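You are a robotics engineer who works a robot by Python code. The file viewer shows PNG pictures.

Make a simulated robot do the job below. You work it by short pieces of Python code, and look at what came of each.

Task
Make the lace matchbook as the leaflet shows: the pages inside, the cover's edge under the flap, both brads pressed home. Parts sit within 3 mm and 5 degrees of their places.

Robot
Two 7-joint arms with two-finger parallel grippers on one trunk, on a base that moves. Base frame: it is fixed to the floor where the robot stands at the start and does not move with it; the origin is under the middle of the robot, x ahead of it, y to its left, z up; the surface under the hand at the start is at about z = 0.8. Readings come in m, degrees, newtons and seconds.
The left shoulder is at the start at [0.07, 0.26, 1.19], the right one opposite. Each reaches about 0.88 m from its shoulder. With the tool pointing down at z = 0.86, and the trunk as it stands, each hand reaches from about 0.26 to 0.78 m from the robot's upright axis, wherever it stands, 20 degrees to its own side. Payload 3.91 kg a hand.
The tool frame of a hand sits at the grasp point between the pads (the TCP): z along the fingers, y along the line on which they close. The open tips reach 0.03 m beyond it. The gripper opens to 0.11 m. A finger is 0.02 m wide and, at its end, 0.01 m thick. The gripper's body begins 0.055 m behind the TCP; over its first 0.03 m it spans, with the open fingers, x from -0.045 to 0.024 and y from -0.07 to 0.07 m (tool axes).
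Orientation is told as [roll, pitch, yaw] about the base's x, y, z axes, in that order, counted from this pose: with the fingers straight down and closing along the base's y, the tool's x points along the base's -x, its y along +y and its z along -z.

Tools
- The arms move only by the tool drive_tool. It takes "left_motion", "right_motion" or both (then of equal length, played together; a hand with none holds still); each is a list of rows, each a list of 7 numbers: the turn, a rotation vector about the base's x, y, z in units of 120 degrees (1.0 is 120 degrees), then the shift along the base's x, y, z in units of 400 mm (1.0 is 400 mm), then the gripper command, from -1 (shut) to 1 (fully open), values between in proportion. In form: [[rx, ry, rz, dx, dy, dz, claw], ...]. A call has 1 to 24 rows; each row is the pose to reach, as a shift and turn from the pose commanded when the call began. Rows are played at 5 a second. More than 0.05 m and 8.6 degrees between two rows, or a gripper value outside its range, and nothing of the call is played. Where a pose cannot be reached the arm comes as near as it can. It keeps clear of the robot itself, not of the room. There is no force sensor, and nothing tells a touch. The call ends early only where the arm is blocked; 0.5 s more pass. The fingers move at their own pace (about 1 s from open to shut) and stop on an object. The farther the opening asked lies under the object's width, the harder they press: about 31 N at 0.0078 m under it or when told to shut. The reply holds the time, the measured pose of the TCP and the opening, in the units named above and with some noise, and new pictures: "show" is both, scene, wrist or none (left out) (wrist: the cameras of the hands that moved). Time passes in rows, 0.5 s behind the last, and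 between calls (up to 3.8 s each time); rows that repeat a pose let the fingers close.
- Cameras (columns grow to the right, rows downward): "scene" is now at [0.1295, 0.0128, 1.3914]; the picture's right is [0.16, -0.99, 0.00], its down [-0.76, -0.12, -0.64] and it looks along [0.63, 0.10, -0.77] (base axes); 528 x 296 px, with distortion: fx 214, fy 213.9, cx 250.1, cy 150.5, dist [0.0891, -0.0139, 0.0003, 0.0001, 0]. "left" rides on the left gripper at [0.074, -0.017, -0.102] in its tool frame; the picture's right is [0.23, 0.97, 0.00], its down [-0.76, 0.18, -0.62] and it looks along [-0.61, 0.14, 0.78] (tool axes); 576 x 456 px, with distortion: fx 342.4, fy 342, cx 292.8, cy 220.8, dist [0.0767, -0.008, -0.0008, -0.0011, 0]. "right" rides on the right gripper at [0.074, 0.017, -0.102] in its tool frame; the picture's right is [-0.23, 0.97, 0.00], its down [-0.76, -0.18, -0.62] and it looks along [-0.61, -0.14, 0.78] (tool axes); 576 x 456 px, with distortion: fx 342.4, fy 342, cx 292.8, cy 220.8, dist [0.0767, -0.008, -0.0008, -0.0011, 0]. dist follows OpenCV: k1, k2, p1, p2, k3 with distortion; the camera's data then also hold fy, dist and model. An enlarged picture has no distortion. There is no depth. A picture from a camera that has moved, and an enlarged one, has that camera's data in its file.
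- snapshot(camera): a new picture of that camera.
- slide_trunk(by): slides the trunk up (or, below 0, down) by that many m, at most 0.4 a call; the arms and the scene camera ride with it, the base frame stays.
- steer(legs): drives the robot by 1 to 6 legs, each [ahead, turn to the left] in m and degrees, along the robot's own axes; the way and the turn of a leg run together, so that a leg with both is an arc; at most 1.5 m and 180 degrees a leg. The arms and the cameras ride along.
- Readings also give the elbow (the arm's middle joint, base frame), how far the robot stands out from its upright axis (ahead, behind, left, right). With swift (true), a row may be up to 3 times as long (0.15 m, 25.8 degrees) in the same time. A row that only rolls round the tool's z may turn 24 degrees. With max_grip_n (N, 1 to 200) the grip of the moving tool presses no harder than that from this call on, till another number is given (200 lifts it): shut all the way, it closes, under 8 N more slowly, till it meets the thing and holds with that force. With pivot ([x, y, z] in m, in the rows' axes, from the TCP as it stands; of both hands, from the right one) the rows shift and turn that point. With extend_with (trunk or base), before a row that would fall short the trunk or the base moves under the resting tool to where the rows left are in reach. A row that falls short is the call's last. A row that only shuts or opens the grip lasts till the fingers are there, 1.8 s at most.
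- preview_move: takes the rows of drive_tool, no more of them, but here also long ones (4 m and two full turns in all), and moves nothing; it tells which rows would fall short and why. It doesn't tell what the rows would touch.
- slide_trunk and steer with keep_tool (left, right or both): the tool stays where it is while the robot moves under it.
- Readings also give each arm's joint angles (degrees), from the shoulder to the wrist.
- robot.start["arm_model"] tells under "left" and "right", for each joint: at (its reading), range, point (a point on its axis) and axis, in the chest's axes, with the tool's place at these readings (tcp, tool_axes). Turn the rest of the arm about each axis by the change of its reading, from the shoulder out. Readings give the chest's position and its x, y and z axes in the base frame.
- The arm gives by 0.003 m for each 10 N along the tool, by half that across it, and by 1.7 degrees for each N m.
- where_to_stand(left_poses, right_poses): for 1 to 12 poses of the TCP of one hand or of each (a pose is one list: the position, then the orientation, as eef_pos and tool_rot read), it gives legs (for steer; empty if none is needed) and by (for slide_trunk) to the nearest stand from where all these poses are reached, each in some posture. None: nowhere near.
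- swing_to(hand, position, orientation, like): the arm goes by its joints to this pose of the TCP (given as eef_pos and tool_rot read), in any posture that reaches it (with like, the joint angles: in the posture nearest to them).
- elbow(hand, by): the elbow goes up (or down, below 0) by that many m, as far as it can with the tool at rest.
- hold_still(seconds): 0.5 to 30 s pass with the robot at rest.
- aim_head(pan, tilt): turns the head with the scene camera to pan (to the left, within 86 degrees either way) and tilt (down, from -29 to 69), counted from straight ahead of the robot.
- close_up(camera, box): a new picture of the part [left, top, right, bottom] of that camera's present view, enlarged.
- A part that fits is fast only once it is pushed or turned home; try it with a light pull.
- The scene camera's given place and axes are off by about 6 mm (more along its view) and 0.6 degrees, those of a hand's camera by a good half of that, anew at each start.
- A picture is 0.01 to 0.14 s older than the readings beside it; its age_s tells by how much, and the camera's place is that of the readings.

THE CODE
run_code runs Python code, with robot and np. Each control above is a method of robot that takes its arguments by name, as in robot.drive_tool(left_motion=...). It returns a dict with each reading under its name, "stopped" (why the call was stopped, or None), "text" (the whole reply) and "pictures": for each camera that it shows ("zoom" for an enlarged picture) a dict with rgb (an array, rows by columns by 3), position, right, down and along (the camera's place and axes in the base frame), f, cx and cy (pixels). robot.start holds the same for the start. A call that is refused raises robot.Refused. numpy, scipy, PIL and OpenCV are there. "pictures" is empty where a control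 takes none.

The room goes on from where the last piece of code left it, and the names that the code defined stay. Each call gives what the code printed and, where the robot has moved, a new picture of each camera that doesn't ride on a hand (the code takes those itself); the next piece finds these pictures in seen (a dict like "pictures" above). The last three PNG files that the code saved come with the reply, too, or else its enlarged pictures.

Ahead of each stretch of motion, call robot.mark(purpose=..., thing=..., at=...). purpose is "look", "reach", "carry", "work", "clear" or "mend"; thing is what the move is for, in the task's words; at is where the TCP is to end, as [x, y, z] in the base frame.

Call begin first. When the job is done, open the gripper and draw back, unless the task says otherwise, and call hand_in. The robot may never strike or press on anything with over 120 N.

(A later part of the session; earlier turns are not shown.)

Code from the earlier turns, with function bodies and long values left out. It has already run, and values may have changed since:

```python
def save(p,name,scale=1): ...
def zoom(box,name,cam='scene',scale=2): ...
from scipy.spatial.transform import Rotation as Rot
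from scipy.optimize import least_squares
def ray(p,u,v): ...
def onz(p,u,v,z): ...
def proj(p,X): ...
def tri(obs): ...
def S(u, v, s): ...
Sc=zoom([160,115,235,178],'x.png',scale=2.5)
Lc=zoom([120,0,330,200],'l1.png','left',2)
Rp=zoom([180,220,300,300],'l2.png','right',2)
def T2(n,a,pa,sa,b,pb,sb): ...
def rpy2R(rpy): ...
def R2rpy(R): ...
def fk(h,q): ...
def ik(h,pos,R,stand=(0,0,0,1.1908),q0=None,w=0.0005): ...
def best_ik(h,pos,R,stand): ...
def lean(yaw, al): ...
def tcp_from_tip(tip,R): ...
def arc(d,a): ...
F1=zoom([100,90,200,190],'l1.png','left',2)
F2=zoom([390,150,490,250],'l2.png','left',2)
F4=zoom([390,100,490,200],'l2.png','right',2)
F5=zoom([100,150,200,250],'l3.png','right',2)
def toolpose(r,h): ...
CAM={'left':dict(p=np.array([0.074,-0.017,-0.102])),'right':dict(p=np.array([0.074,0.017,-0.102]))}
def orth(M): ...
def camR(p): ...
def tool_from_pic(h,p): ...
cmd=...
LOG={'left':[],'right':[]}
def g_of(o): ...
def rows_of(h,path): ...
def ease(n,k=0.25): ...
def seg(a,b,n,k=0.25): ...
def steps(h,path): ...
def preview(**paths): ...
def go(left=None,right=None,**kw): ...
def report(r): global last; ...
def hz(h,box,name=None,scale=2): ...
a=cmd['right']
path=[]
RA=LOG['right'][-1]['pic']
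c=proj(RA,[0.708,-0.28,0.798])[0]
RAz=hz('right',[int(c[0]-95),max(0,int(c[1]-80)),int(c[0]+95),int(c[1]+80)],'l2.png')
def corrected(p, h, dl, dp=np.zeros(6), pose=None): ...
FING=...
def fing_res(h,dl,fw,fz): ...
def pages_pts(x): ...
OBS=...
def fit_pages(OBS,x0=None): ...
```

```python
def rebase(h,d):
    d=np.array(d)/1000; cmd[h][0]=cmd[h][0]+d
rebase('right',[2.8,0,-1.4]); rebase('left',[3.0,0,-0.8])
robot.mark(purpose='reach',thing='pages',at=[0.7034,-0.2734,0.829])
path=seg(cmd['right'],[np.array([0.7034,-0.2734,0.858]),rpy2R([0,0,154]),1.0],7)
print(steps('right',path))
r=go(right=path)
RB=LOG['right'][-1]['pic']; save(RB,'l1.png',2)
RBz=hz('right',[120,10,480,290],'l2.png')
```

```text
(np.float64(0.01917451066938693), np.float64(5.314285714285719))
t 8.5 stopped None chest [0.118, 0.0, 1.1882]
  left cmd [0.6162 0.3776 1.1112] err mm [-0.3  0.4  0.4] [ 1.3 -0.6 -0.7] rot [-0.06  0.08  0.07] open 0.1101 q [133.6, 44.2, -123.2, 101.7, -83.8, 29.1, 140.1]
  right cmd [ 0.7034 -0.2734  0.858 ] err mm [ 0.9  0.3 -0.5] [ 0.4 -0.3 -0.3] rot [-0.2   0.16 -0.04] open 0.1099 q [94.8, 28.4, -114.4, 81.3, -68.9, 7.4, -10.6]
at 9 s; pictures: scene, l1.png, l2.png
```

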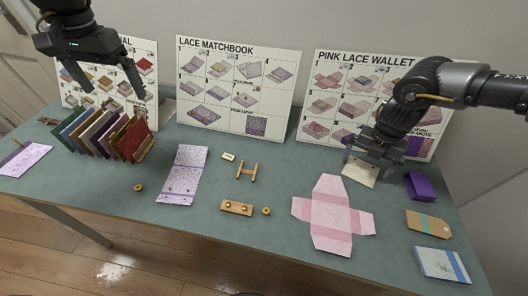

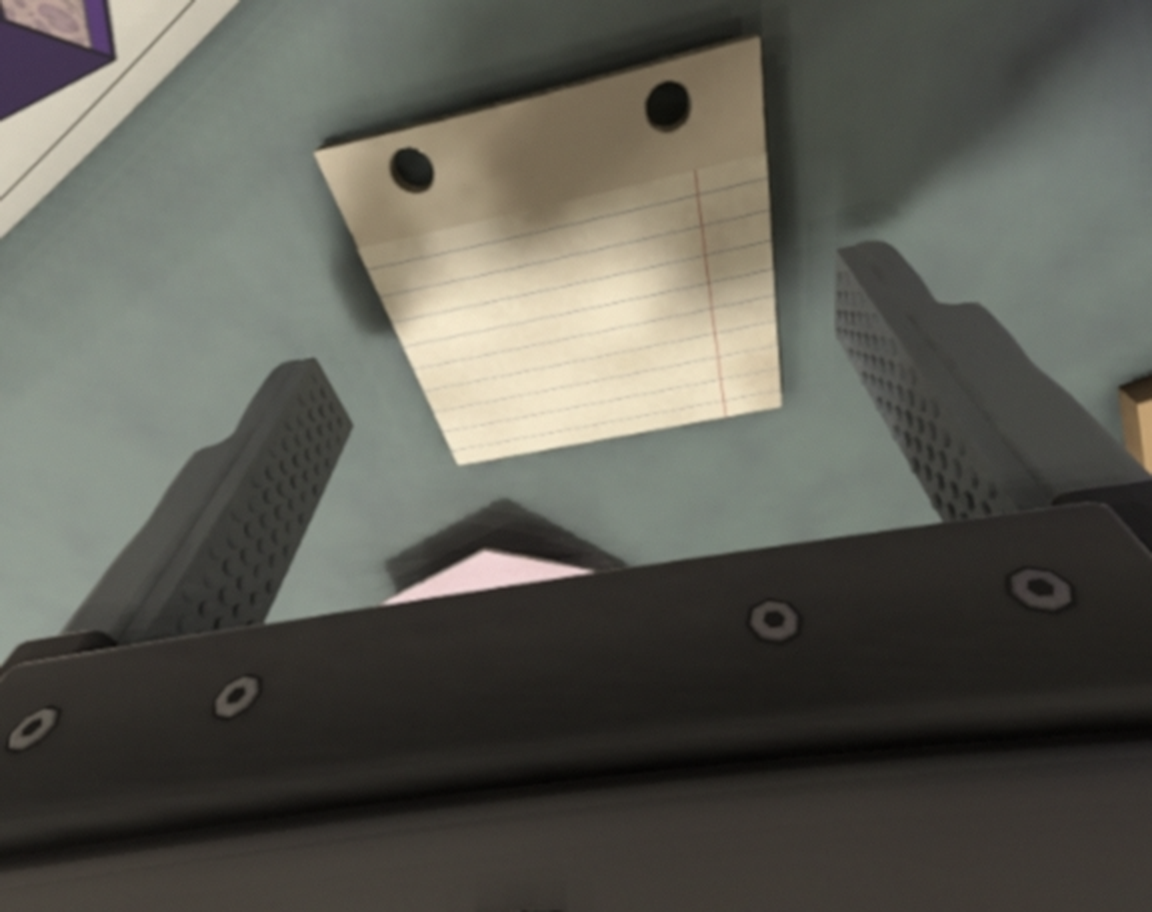

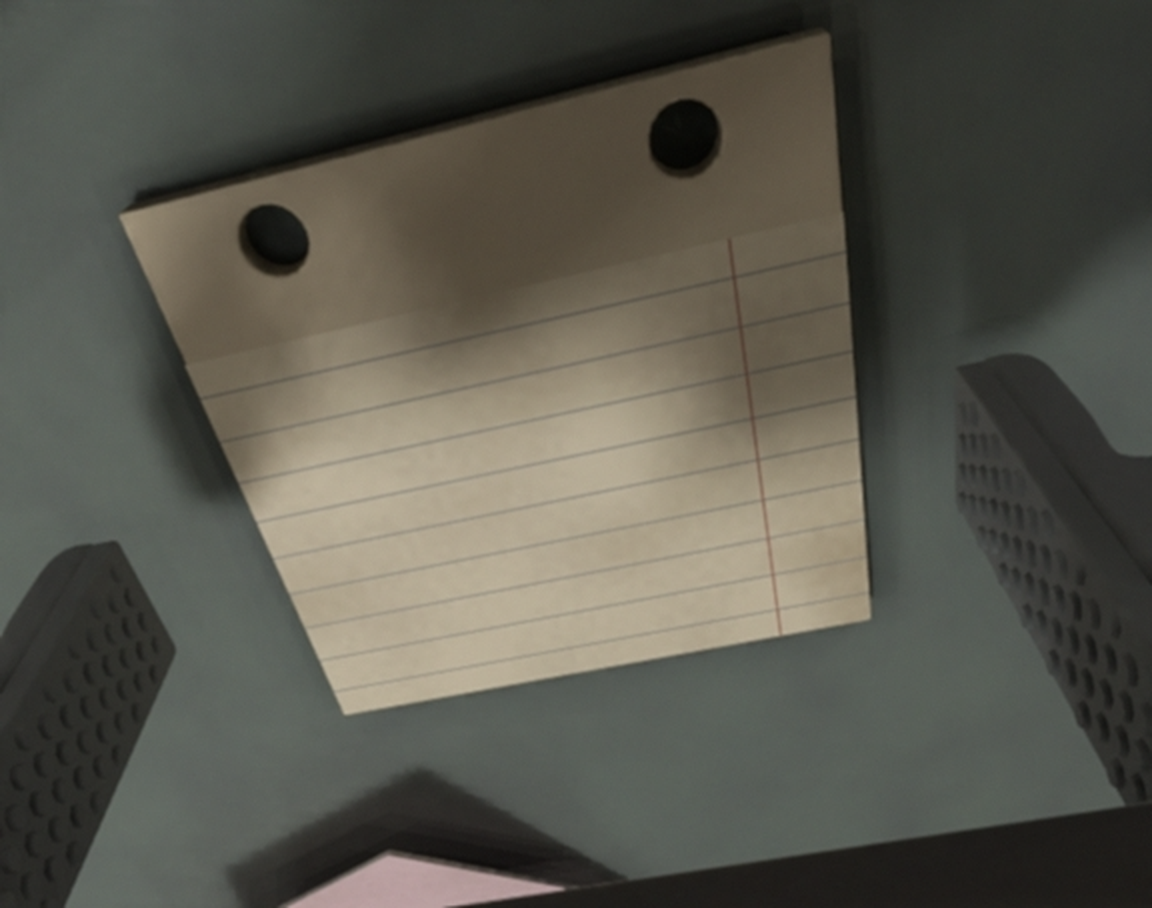

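```python
OBS.append((RBz,2,{'A':(119,215),'B':(830,36),'C':(871,619),'D':(345,715),'hA':(274,241),'hB':(685,139)}))
sp=fit_pages(OBS)
print(sp.x[16:].reshape(-1,6)*1000)
dlR=sp.x[8:14].copy()
# thickness from the first oblique view
q=corrected(Rp,'right',dlR,sp.x[16:22]); P=pages_pts(sp.x)
for th in (0.004,0.005,0.006): print(th,proj(q,[P['D']-[0,0,th],P['C']-[0,0,th]])*2+.5)
Rt=hz('right',[140,50,230,120],'l1.png')
```

```text
pages [ 0.7028 -0.2735  0.8025 -0.454   0.0939  0.0894  0.056   0.0369] -26.013344678878667 sd [0.0005 0.0005 0.0011 0.0027]
mount [-0.4354  3.0148  2.2227] [ 0.0224  0.2055 -0.1041] sd [0.3876 0.3949 0.6152] fing [0.0095 0.0297] cost 7.585185117199939 32
[[-0.1189 -0.0756 -0.0596  0.0431  0.4174 -0.4158]
 [-0.504  -0.1416 -0.0889 -0.1003  0.3798  0.1468]
 [ 0.6229  0.2172  0.1485  0.1385 -0.2768  0.0705]]
0.004 [[884.3047 328.0889]
 [356.0187 239.2264]]
0.005 [[884.5715 324.286 ]
 [357.0056 235.4586]]
0.006 [[884.8375 320.4931]
 [357.9898 231.701 ]]
at 9 s; pictures: l1.png
```

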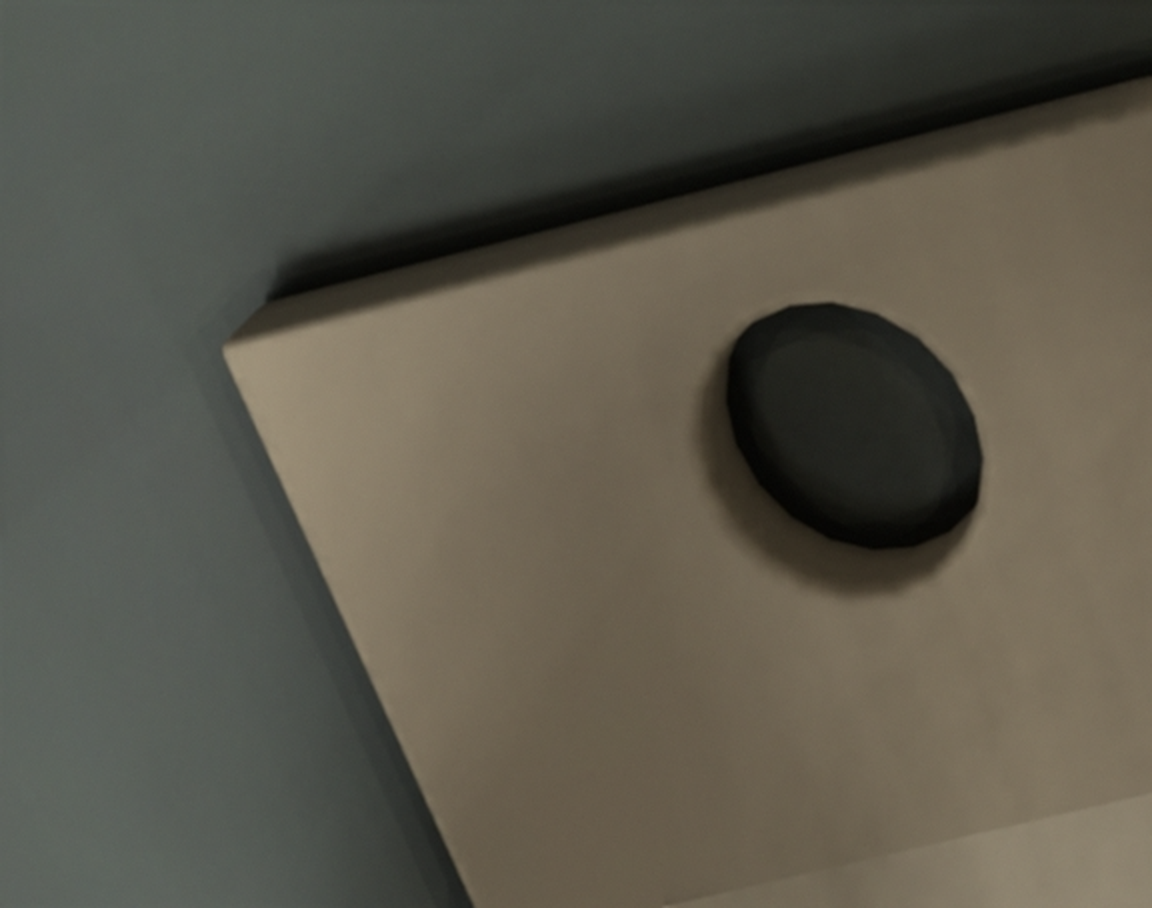

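```python
robot.mark(purpose='reach',thing='pages',at=[0.7026,-0.2735,0.828])
path=seg(cmd['right'],[np.array([0.7024,-0.2735,0.8278]),rpy2R([0,0,154]),g_of(0.104)],6,0.4)
r=go(right=path)
RCz=hz('right',[120,10,480,290],'l2.png')
c=proj(seen['scene'],[0.703,-0.273,0.80])[0]
hz('scene',[int(c[0]-44),int(c[1]-25),int(c[0]+44),int(c[1]+25)],'l1.png',2.5);
```

```text
t 10.1 stopped None chest [0.1178, -0.0001, 1.1882]
  left cmd [0.6162 0.3776 1.1112] err mm [-0.5  0.4  0.5] [ 1.1 -0.6 -0.6] rot [-0.06  0.07  0.07] open 0.1101 q [133.6, 44.2, -123.2, 101.7, -83.8, 29.1, 140.1]
  right cmd [ 0.7024 -0.2735  0.8278] err mm [-1.1 -0.5  2.9] [2.1 0.3 1.9] rot [-0.05 -0.15 -0.18] open 0.1049 q [91.7, 28.1, -114.9, 79.7, -66.6, 5.6, -11.6]
at 10 s; pictures: scene, l2.png, l1.png
```

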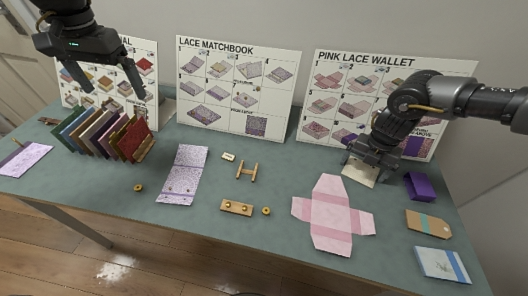

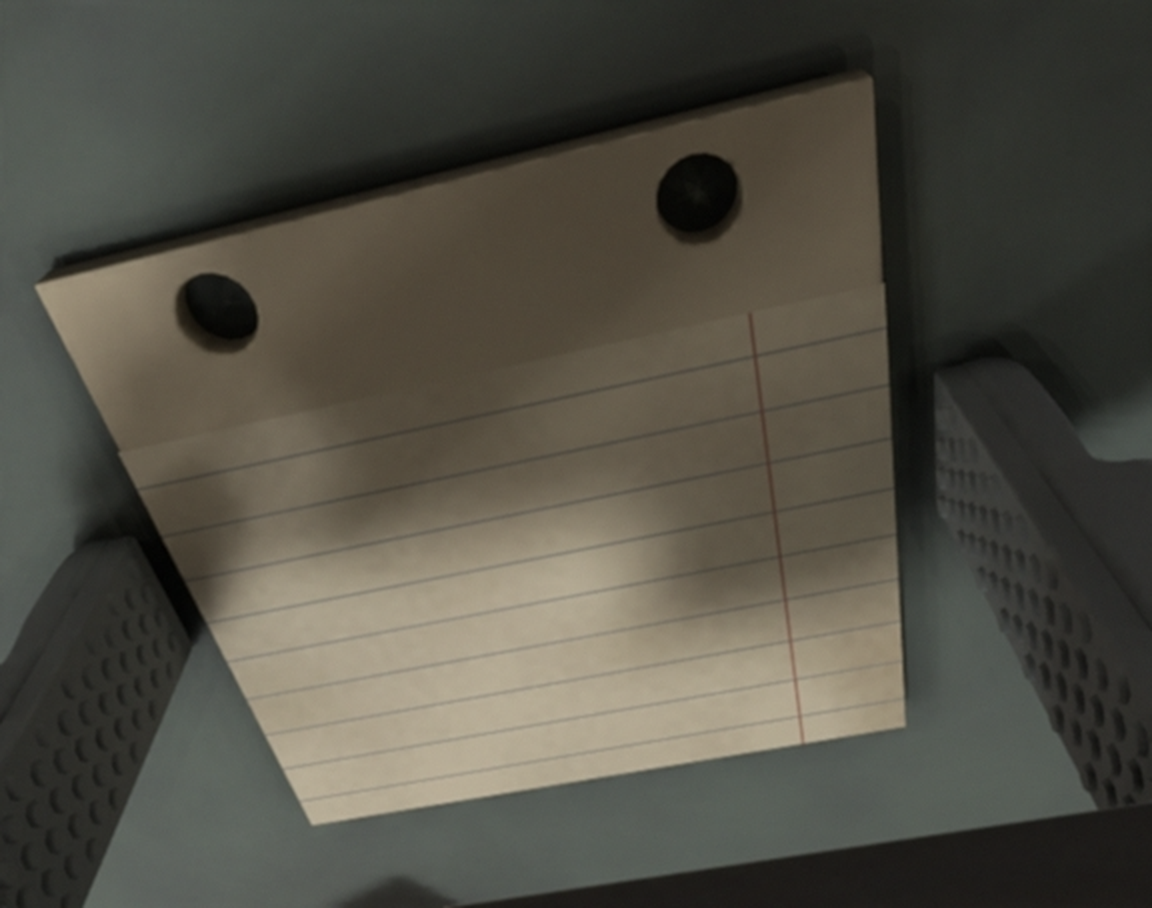

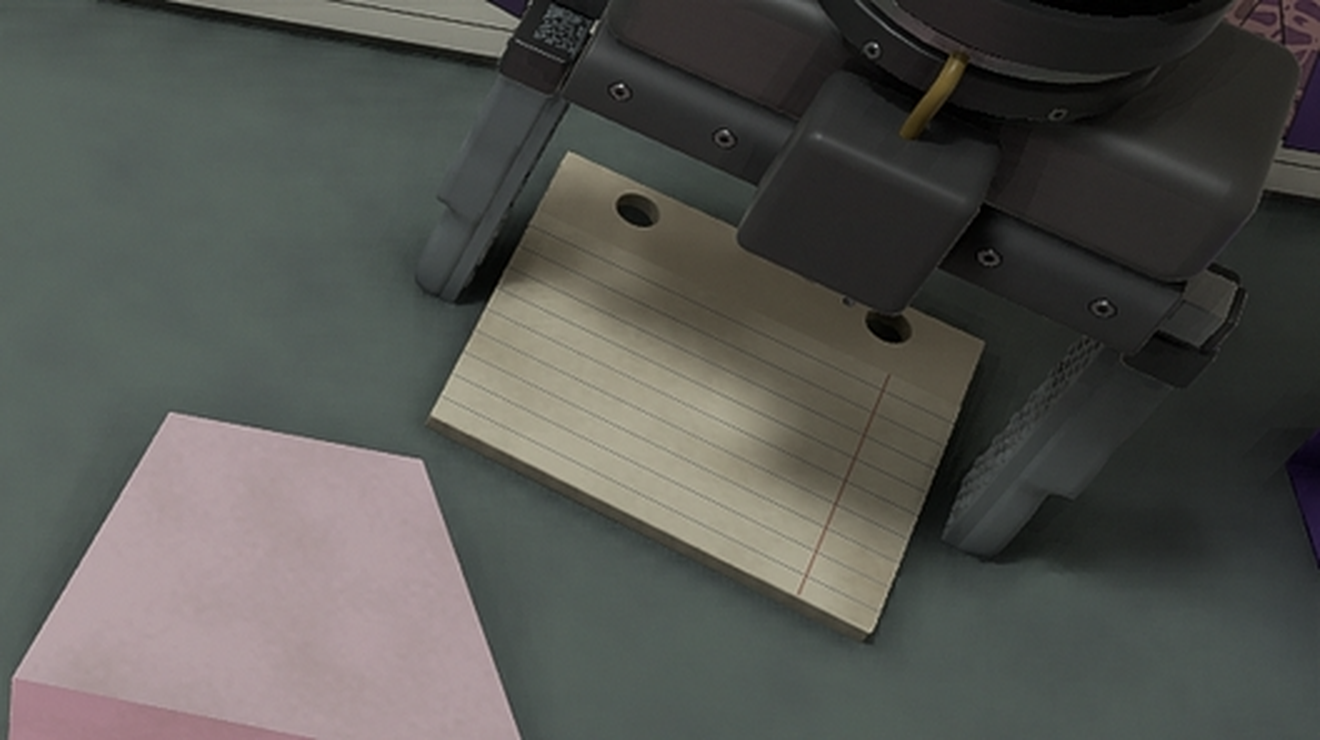

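```python
def rel_pose(p,s,d,P,dl,h='right',rotsd=0.003):
    # the tool pose that best explains picture p, given points P
    t0,R0=p['cmd']
    def f(x):
        q=corrected(p,h,dl,x,pose=(t0,R0)); out=list(x[3:]/rotsd)
        for k,uv in d.items(): out+=list((proj(q,P[k])[0]-S(*uv,s))/0.7)
        return np.array(out)
    s_=least_squares(f,np.zeros(6),x_scale=0.001); return s_.x,s_.cost*2
P=pages_pts(sp.x)
dC={'A':(35,287),'B':(873,77),'C':(906,726),'D':(312,826),'hA':(217,313),'hB':(699,198)}
for p,d in ((RBz,OBS[2][2]),(RCz,dC)):
    x,c=rel_pose(p,2,d,P,dlR); print(p['cmd'][0],x[:3]*1000,np.degrees(x[3:]),c)
```

```text
[ 0.7034 -0.2734  0.858 ] [ 0.8816 -0.2562 -0.104 ] [-0.02    0.0046 -0.057 ] 2.9373802411365326
[ 0.7024 -0.2735  0.8278] [ 0.8899 -0.6791  2.0805] [-0.0867 -0.0751 -0.1082] 5.6057399510290065
at 10 s; pictures: none, as the robot has not moved
```

```python
ZT=0.800
robot.mark(purpose='reach',thing='pages',at=[0.7022,-0.2733,0.8305])
p0=np.array([0.7022,-0.2733,0.8305]); Rg=rpy2R([0,0,154])
path=[[p0,Rg,g_of(0.104)],[p0,Rg,-1.0],[p0,Rg,-1.0]]
r=go(right=path,max_grip_n=18)
RDz=hz('right',[120,10,480,290],'l2.png')
```

```text
t 11.3 stopped None chest [0.118, -0.0001, 1.1882]
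  left cmd [0.6162 0.3776 1.1112] err mm [-0.4  0.3  0.5] [ 1.3 -0.7 -0.6] rot [-0.05  0.08  0.07] open 0.1101 q [133.6, 44.2, -123.2, 101.7, -83.8, 29.1, 140.1]
  right cmd [ 0.7022 -0.2733  0.8305] err mm [ 0.4 -0.7  1.3] [1.8 0.2 1.8] rot [ 0.04 -0.03 -0.09] open 0.0933 q [91.9, 28.1, -114.8, 79.8, -66.8, 5.8, -11.5]
at 11 s; pictures: scene, l2.png
```

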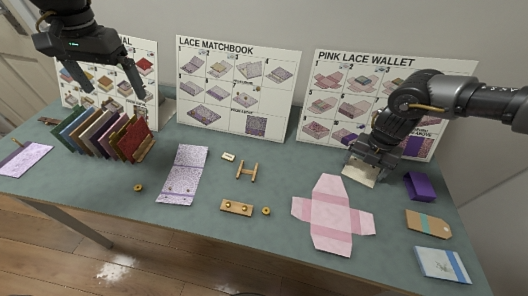

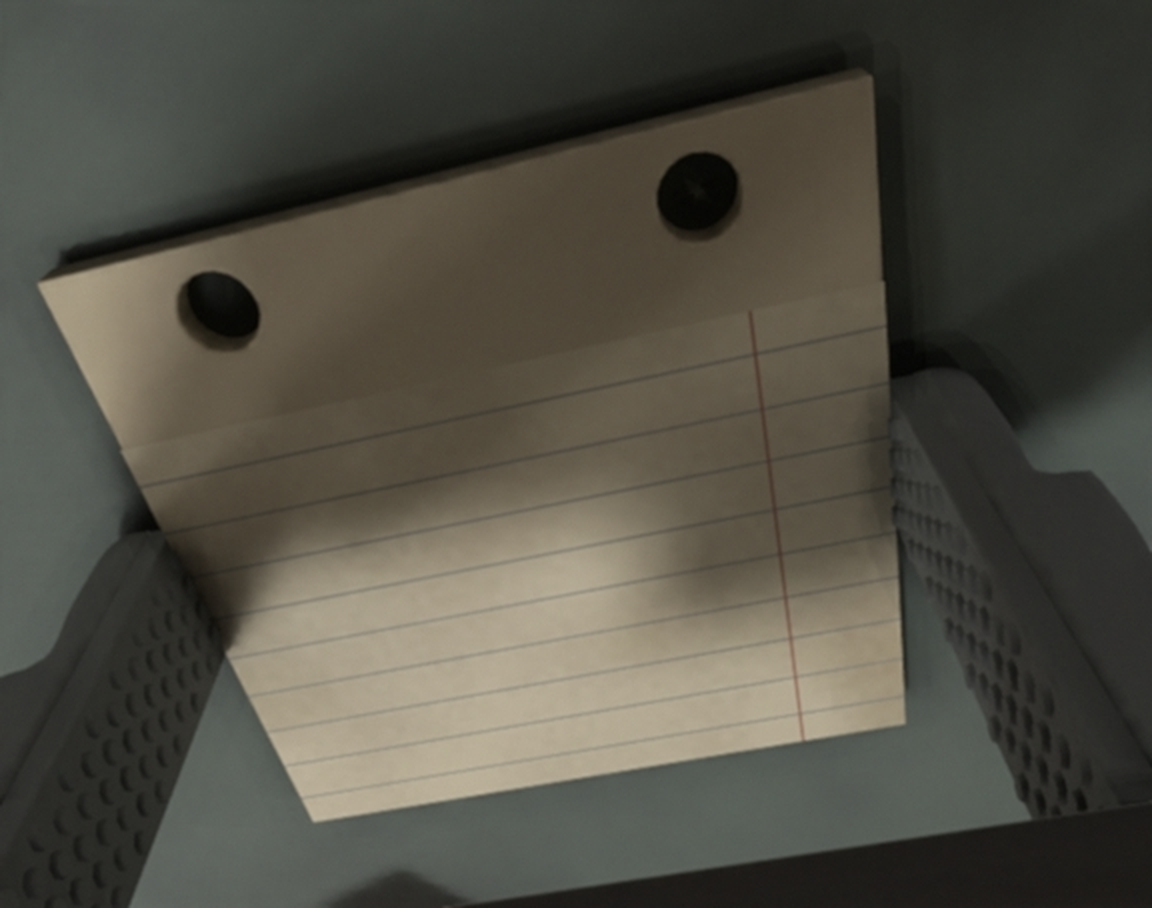

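```python
def ik3(h,pos,R,stand,q0,j3):
    Rb=Rot.from_euler('z',stand[2],degrees=True).as_matrix(); c=np.array([stand[0],stand[1],stand[3]])
    p=Rb.T@(np.array(pos)-c); Rl=Rb.T@R
    def f(q):
        a,B,_=fk(h,q); return np.r_[(a-p)*10,Rot.from_matrix(B@Rl.T).as_rotvec()*2,(q[2]-j3)*0.01]
    s=least_squares(f,np.array(q0,float)); return s.x
for hd in (30,36,42):
    st=(0.118,0,hd,1.188); print(hd)
    for yaw,al in ((0,-35),(-15,-35),(-25,-35),(-15,-45),(-30,-45)):
        R=lean(yaw,al)
        print('  ',yaw,al,[np.round(ik3('right',tcp_from_tip(t,R),R,st,[90,25,-120,95,-15,-10,-165],-120)).astype(int).tolist() for t in ([0.70,0.255,0.82],[0.59,0.28,0.825])])
```

```text
30
   0 -35 [[91, 23, -120, 87, -25, -1, -175], [92, 17, -120, 102, -27, -17, -163]]
   -15 -35 [[91, 22, -120, 93, -28, -14, -159], [92, 13, -120, 105, -33, -28, -143]]
   -25 -35 [[92, 20, -120, 95, -32, -22, -147], [93, 9, -120, 106, -40, -34, -128]]
   -15 -45 [[87, 27, -120, 97, -15, -21, -168], [87, 19, -120, 109, -20, -38, -156]]
   -30 -45 [[87, 23, -120, 100, -22, -36, -150], [88, 11, -120, 110, -35, -51, -129]]
36
   0 -35 [[91, 32, -120, 94, -26, -5, -175], [92, 25, -120, 108, -28, -21, -162]]
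   -15 -35 [[91, 31, -120, 99, -29, -18, -158], [92, 21, -120, 111, -35, -33, -141]]
   -25 -35 [[92, 29, -120, 101, -33, -26, -146], [93, 16, -120, 112, -43, -38, -124]]
   -15 -45 [[86, 36, -120, 103, -15, -25, -168], [86, 27, -120, 115, -20, -43, -156]]
   -30 -45 [[87, 32, -120, 106, -22, -40, -150], [88, 18, -120, 115, -38, -55, -124]]
42
   0 -35 [[91, 42, -120, 100, -26, -9, -175], [91, 33, -120, 114, -29, -25, -161]]
   -15 -35 [[91, 40, -120, 105, -29, -22, -158], [92, 28, -120, 117, -37, -37, -139]]
   -25 -35 [[92, 37, -120, 107, -34, -30, -145], [92, 23, -120, 117, -46, -42, -120]]
   -15 -45 [[86, 45, -120, 108, -14, -28, -169], [85, 35, -120, 120, -19, -47, -157]]
   -30 -45 [[86, 40, -120, 112, -21, -44, -150], [87, 24, -120, 121, -43, -60, -119]]
at 11 s; pictures: none, as the robot has not moved
```

```python
robot.mark(purpose='carry',thing='pages',at=[0.581,0.284,0.832])
a=cmd['right']; path=[]
n=11; s=ease(n,0.3)
for t in s:
    up=1-(1-t)**2; side=t**1.6
    p=a[0]+np.array([-0.05*side,0.05*side,0.10*up])
    path.append([p,rpy2R([0,0,154+45*side]),-1.0])
print(steps('right',path))
r=go(right=path)
REz=hz('right',[120,10,480,290],'l2.png')
```

```text
(np.float64(0.020392975949777594), np.float64(7.813580826397447))
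t 14.0 stopped None chest [0.1183, 0.0008, 1.1897]
  left cmd [0.6162 0.3776 1.1112] err mm [-0.3  0.6  0.3] [ 1.4 -0.4 -0.8] rot [-0.07  0.08  0.07] open 0.1101 q [133.6, 44.2, -123.5, 101.8, -83.5, 29.0, 140.2]
  right cmd [ 0.6522 -0.2233  0.9305] err mm [1.7 0.1 0.5] [0.7 0.4 1.1] rot [ 0.02 -0.    0.05] open 0.0933 q [105.0, 27.8, -114.5, 99.9, -70.6, 10.1, -38.1]
at 14 s; pictures: scene, l2.png
```

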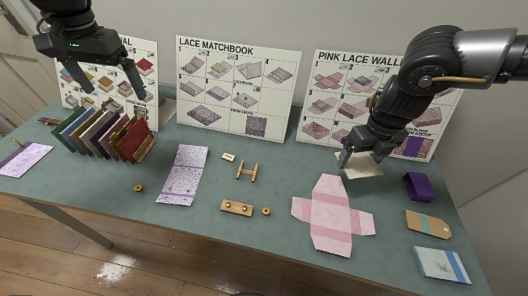

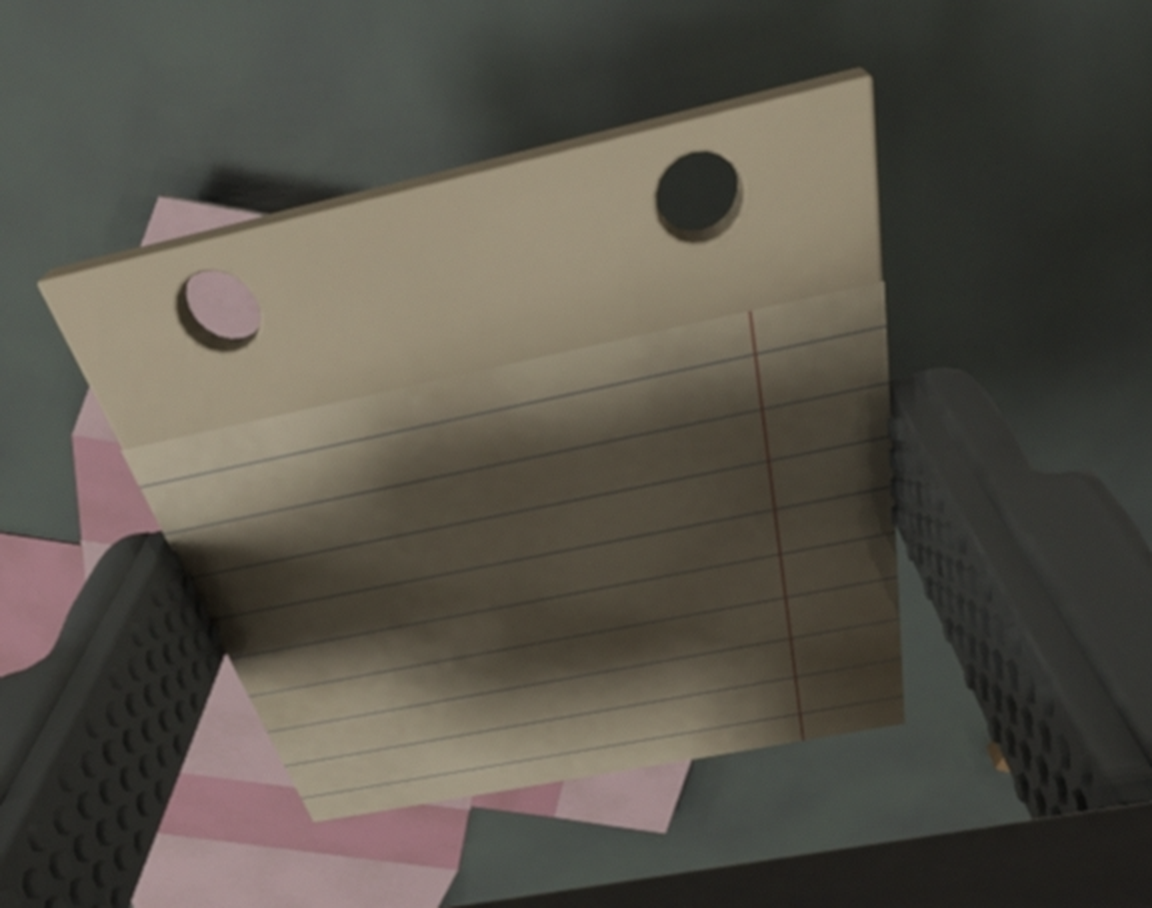

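```python
robot.mark(purpose='carry',thing='pages',at=[0.581,0.284,0.832])
r=robot.steer(legs=[[0.0,33]]); print(r['text'])
for h in ('left','right'):
    t,R=toolpose(r,h); t2,R2=tool_from_pic(h,robot.snapshot(camera=h)['pictures'][h]); print(h,t,t2,R2rpy(R),R2rpy(R2))
    cmd[h][0]=(t+t2)/2; cmd[h][1]=rpy2R([0,0,(R2rpy(R)[2]+R2rpy(R2)[2])/2])
SC=r['pictures']['scene']
c=proj(SC,[0.60,0.283,0.80])[0]; print(c)
Sc2=hz('scene',[int(c[0]-55),int(c[1]-36),int(c[0]+55),int(c[1]+40)],'l1.png',2.5)
save(robot.snapshot(camera='left')['pictures']['left'],'l2.png',1.5)
```

```text
time: 16.3
left_eef_pos: [0.3352, 0.5864, 1.1108]
left_tool_rot: [0.0, 0.0, 32.5]
left_opening: 0.1101
left_joint angles: [133.6, 44.2, -123.4, 101.9, -83.6, 29.0, 140.3]
left_elbow: [0.0916, 0.5847, 1.3754]
right_eef_pos: [0.6878, 0.099, 0.9314]
right_tool_rot: [0.0, 0.0, -128.6]
right_opening: 0.0933
right_joint angles: [105.0, 27.8, -114.4, 100.0, -70.7, 10.1, -38.0]
right_elbow: [0.683, -0.127, 1.2698]
trunk travel left (down, up): [-0.7, 0.24]
robot x, y, heading: [0.116, 0.0007, 32.2]
stands out: [0.635, 0.284, 0.588, 0.487]
chest position: [0.1179, 0.0011, 1.1897]
chest axes: [[0.844, 0.5364, -0.0001], [-0.5364, 0.844, -0.0005], [-0.0002, 0.0005, 1.0]]
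head pan, tilt: [9.0, 50.4]
left [0.3352 0.5864 1.1108] [0.3365 0.5867 1.1109] [ 0.   0.  32.5] [-0.1795  0.1118 32.5356]
right [0.6878 0.099  0.9314] [0.6886 0.1    0.9318] [   0.     0.  -128.6] [  -0.1022    0.0987 -128.6038]
[279.7855 166.5226]
at 16 s; pictures: scene, l1.png, l2.png
```

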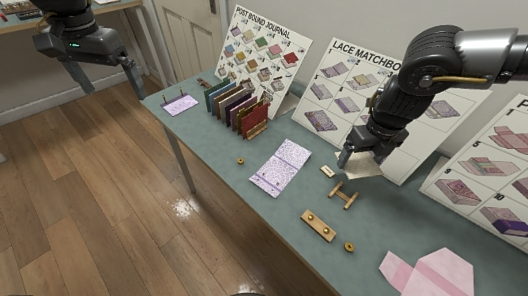

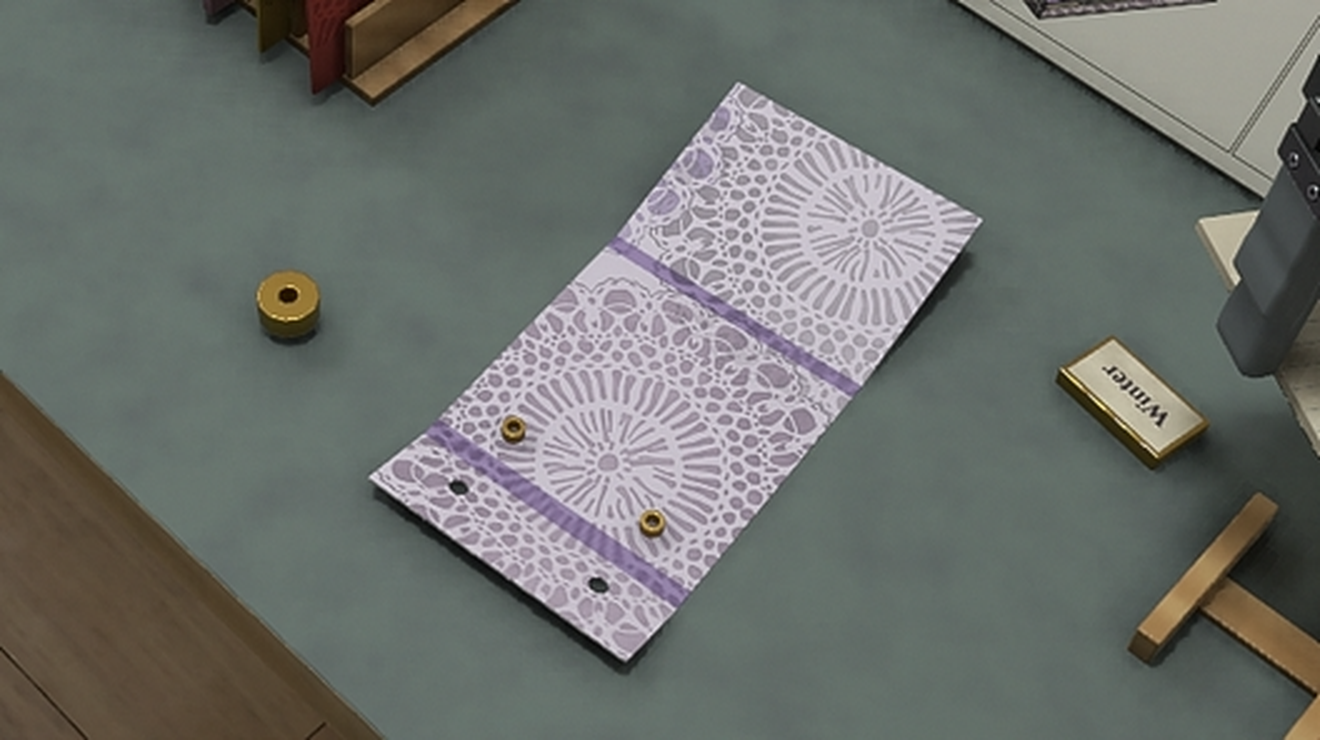

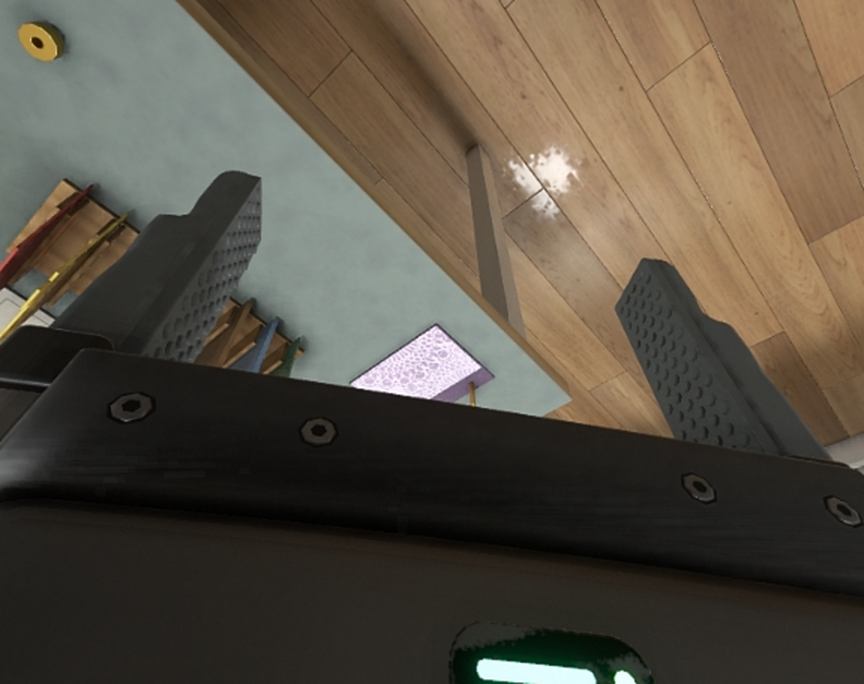

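```python
def book_pts(b):
    x,y,yaw,W,Lb,sp_,Lc_,ac,st,Lf,af,eu,es,eh,hr,a1,a2=b
    Rz=Rot.from_euler('z',yaw).as_matrix(); o=np.array([x,y,ZT+0.0008]); out={}
    for nm,sg in (('L',1),('R',-1)):
        v=sg*W/2
        so=np.array([-st*np.cos(a1),0,st*np.sin(a1)]); fd=np.array([-np.cos(af),0,np.sin(af)])
        po=np.array([Lb+sp_*np.cos(a2),0,sp_*np.sin(a2)])
        V=np.array([0,v,0]); E=np.array([0,sg*es/2,0])
        loc={'sin':V,'sout':so+V,'flap':so+Lf*fd+V,'hole':so+hr*fd+E,'eye':E+[eu,0,eh],'pin':V+[Lb,0,0],'pout':po+V,'cov':po+V+Lc_*np.array([np.cos(ac),0,np.sin(ac)])}
        for k,p in loc.items(): out[k+nm]=o+Rz@p
    return out
BOBS=[('scene',Sc,2.5,{'eyeL':(497,507),'eyeR':(685,526),'holeL':(464,590),'holeR':(657,611),'flapL':(360,626),'flapR':(719,665),'soutL':(404,558),'sinL':(412,540),'soutR':(748,594),'sinR':(753,575),'pinL':(517,295),'poutL':(524,281),'pinR':(836,327),'poutR':(839,313),'covL':(579,75),'covR':(884,102)}),
('left',Lc,2,{'eyeL':(575,272),'eyeR':(337,225),'holeL':(583,137),'holeR':(335,85),'flapL':(690,73),'soutL':(681,206),'sinL':(677,238),'soutR':(237,113),'sinR':(240,146),'pinL':(638,607),'poutL':(636,626),'covL':(605,881)}),
('scene',Sc2,2.5,{'eyeL':(513,427),'eyeR':(652,521),'holeL':(458,487),'holeR':(598,584),'flapL':(369,477),'flapR':(626,661),'soutL':(426,432),'sinL':(439,419),'soutR':(676,609),'sinR':(688,594),'pinL':(608,247),'poutL':(617,236),'pinR':(854,396),'poutR':(863,385),'covL':(738,82),'covR':(984,219)})]
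def corr_any(p,h,dl,dp):
    if h!='scene': return corrected(p,h,dl,dp,pose=p.get('pose'))
    Rc=camR(p); q=dict(p); R=Rot.from_rotvec(dp[3:]).as_matrix()@Rc@Rot.from_rotvec(dl[3:]).as_matrix()
    q.update(position=np.array(p['position'])+Rc@dl[:3]+dp[:3],right=R[:,0],down=R[:,1],along=R[:,2]); return q
b0=np.array([0.527,0.28,0.035,0.102,0.096,0.006,0.077,0.26,0.007,0.031,0.27,0.012,0.056,0.004,0.012,0,0])
def fit_book(BOBS):
    n=len(BOBS)
    def f(x):
        P=book_pts(x[:17]); dl={'scene':x[17:23],'left':x[23:29],'right':x[29:35]}
        out=list(dl['scene'][:3]/0.006)+list(dl['scene'][3:]/0.01)+list(dl['left'][:3]/0.0035)+list(dl['left'][3:]/0.006)+list((dl['right'][:3]-dlR[:3])/0.0005)+list((dl['right'][3:]-dlR[3:])/0.002)
        out+=fing_res('left',dl['left'],0.0095,0.0297)+[x[15]/0.1,x[16]/0.1]
        for i,(h,p,s,d) in enumerate(BOBS):
            dp=x[35+6*i:41+6*i]; out+=list(dp[:3]/0.0008)+list(dp[3:]/0.0015)
            q=corr_any(p,h,dl[h],dp)
            for k,uv in d.items(): out+=list((proj(q,P[k])[0]-S(*uv,s))/0.6)
        return np.array(out)
    x=np.r_[b0,np.zeros(12),dlR,np.zeros(6*n)]
    s=least_squares(f,x,x_scale=0.001); sd=np.sqrt(np.diag(np.linalg.inv(s.jac.T@s.jac)))
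    for nm,v,e in zip('x y yaw W Lb spine Lc ac strip Lf af eu es eh hr a1 a2'.split(),s.x,sd):
        k=57.3 if nm in('yaw','ac','af','a1','a2') else 1000; print(nm,round(v*k,2),'+-',round(e*k,2),end=' | ')
    print('\nscene',s.x[17:20]*1000,np.degrees(s.x[20:23]),'left',s.x[23:26]*1000,np.degrees(s.x[26:29]),'right',s.x[29:32]*1000,np.degrees(s.x[32:35]),'cost',s.cost*2,len(s.fun)-len(x))
    return s
sb=fit_book(BOBS); BP=book_pts(sb.x[:17])
for k in ('eyeL','eyeR','flapL','covR'): print(k,BP[k])
a=cmd['right']
pv=preview(right=[[a[0]+[0.03*i,0,0],a[1],-1.0] for i in range(1,20)])
for d in (np.array([1,0,0]),np.array([0.844,0.536,0])):
    print([round(ik('right',a[0]+0.03*i*d,a[1],(0.118,0.001,32.4,1.1897),last['right_joint angles'])[1],3) for i in range(4,13)])
```

```text
x 532.0 +- 1.67 | y 278.11 +- 1.43 | yaw 1.71 +- 0.18 | W 101.87 +- 0.31 | Lb 96.6 +- 0.44 | spine 5.84 +- 0.43 | Lc 75.7 +- 0.59 | ac 16.3 +- 0.84 | strip 7.04 +- 0.26 | Lf 29.84 +- 0.45 | af 14.01 +- 1.21 | eu 11.51 +- 0.3 | es 55.95 +- 0.26 | eh 4.29 +- 0.58 | hr 11.07 +- 0.26 | a1 3.06 +- 3.53 | a2 0.4 +- 4.71 | 
scene [ 1.0415 -1.7565  7.7156] [ 0.0744 -0.0361 -0.0589] left [-0.6486 -3.5895 -2.0045] [ 0.1346 -0.1143  0.4011] right [-0.4354  3.0148  2.2227] [ 0.0224  0.2055 -0.1041] cost 34.7485121729072 81
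eyeL [0.5427 0.3064 0.8051]
eyeR [0.5443 0.2505 0.8051]
flapL [0.4945 0.328  0.8084]
covR [0.7085 0.2324 0.8221]
[(np.float64(0.03000000000000025), np.float64(0.0))]
right hand would fall short: row 7, 8, 9, 10, 11, 12, 13, 14, 15, 16, 17, 18, 19 (row 7: joint 3 at its end (1 is at the shoulder); short by 0.004 m and 0.0 degrees; no clear posture reaches the last pose from here; it does with the base 0.45 m ahead and 0.0 to the left; with extend_with the robot looks for a place from which the rows are in reach)
[np.float64(0.0), np.float64(0.0), np.float64(0.0), np.float64(0.001), np.float64(0.011), np.float64(0.021), np.float64(0.032), np.float64(0.043), np.float64(0.056)]
[np.float64(0.0), np.float64(0.0), np.float64(0.001), np.float64(0.011), np.float64(0.022), np.float64(0.035), np.float64(0.048), np.float64(0.062), np.float64(0.078)]
at 16 s; pictures: scene
```

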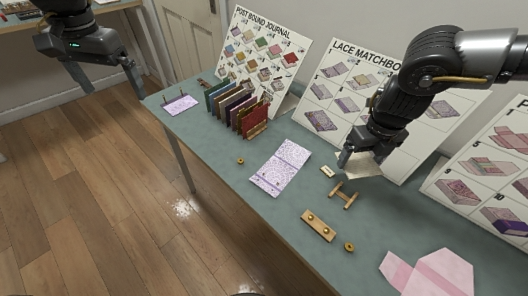

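```python
dlL=sb.x[23:29].copy(); dlS=sb.x[17:23].copy(); DL={'left':dlL,'right':dlR,'scene':dlS}
I3=(np.zeros(3),np.eye(3))
def in_tool(p,h,u,v,s,z):
    q=corrected(p,h,DL[h],pose=I3); return onz(q,*S(u,v,s),z)
def onx(q,u,v,x):
    o,d=ray(q,u,v); return o+d*(x-o[0])/d[0]
q=corrected(F4,'right',dlR,pose=I3)
print(np.array([onx(q,*S(*uv,2),0.0095) for uv in [(381,228),(462,207),(467,201),(540,186),(590,192),(625,207),(660,240),(700,280),(760,355),(800,420),(840,465),(900,475),(1008,470),(1100,555)]])[:,1:]*1000-[55,0])
dE={'A':(37,284),'B':(872,76),'C':(904,723),'D':(315,822),'hA':(219,310),'hB':(699,197)}
for z in (0.0265,0.025):
    Q={k:in_tool(REz,'right',*uv,2,z) for k,uv in dE.items()}
    print({k:np.round(v[:2]*1000,2) for k,v in Q.items()}, np.linalg.norm(Q['hA']-Q['hB']),np.linalg.norm(Q['A']-Q['B']),np.linalg.norm(Q['C']-Q['D']))
```

```text
[[-0.1264 29.0676]
 [ 3.3568 29.4459]
 [ 3.6995 29.9052]
 [ 6.7239 29.8811]
 [ 8.3043 28.3739]
 [ 9.0735 26.374 ]
 [ 9.3018 22.8777]
 [ 9.4867 18.8725]
 [ 9.3419 12.0937]
 [ 8.8631  6.8295]
 [ 8.9142  3.2289]
 [10.4172  1.8037]
 [13.6405  0.7788]
 [13.9698 -5.503 ]]
{'A': array([ 44.17, -46.51]), 'B': array([44.36, 46.17]), 'C': array([-43.94,  46.32]), 'D': array([-44.16, -46.37]), 'hA': array([ 36.82, -27.73]), 'hB': array([36.73, 27.47])} 0.05520353654873897 0.09267626255035807 0.0926954035489581
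{'A': array([ 44.52, -45.72]), 'B': array([44.7 , 45.86]), 'C': array([-42.55,  46.01]), 'D': array([-42.76, -45.58]), 'hA': array([ 37.25, -27.16]), 'hB': array([37.17, 27.38])} 0.05454779469497017 0.09157539641017008 0.09159431004011426
at 16 s; pictures: none, as the robot has not moved
```

```python
G1=hz('right',[110,150,206,226],'l1.png')
G2=hz('right',[370,100,466,176],'l2.png')
G3=hz('scene',[320,135,408,185],'l3.png',2.5)
```

```text
at 16 s; pictures: l1.png, l2.png, l3.png
```

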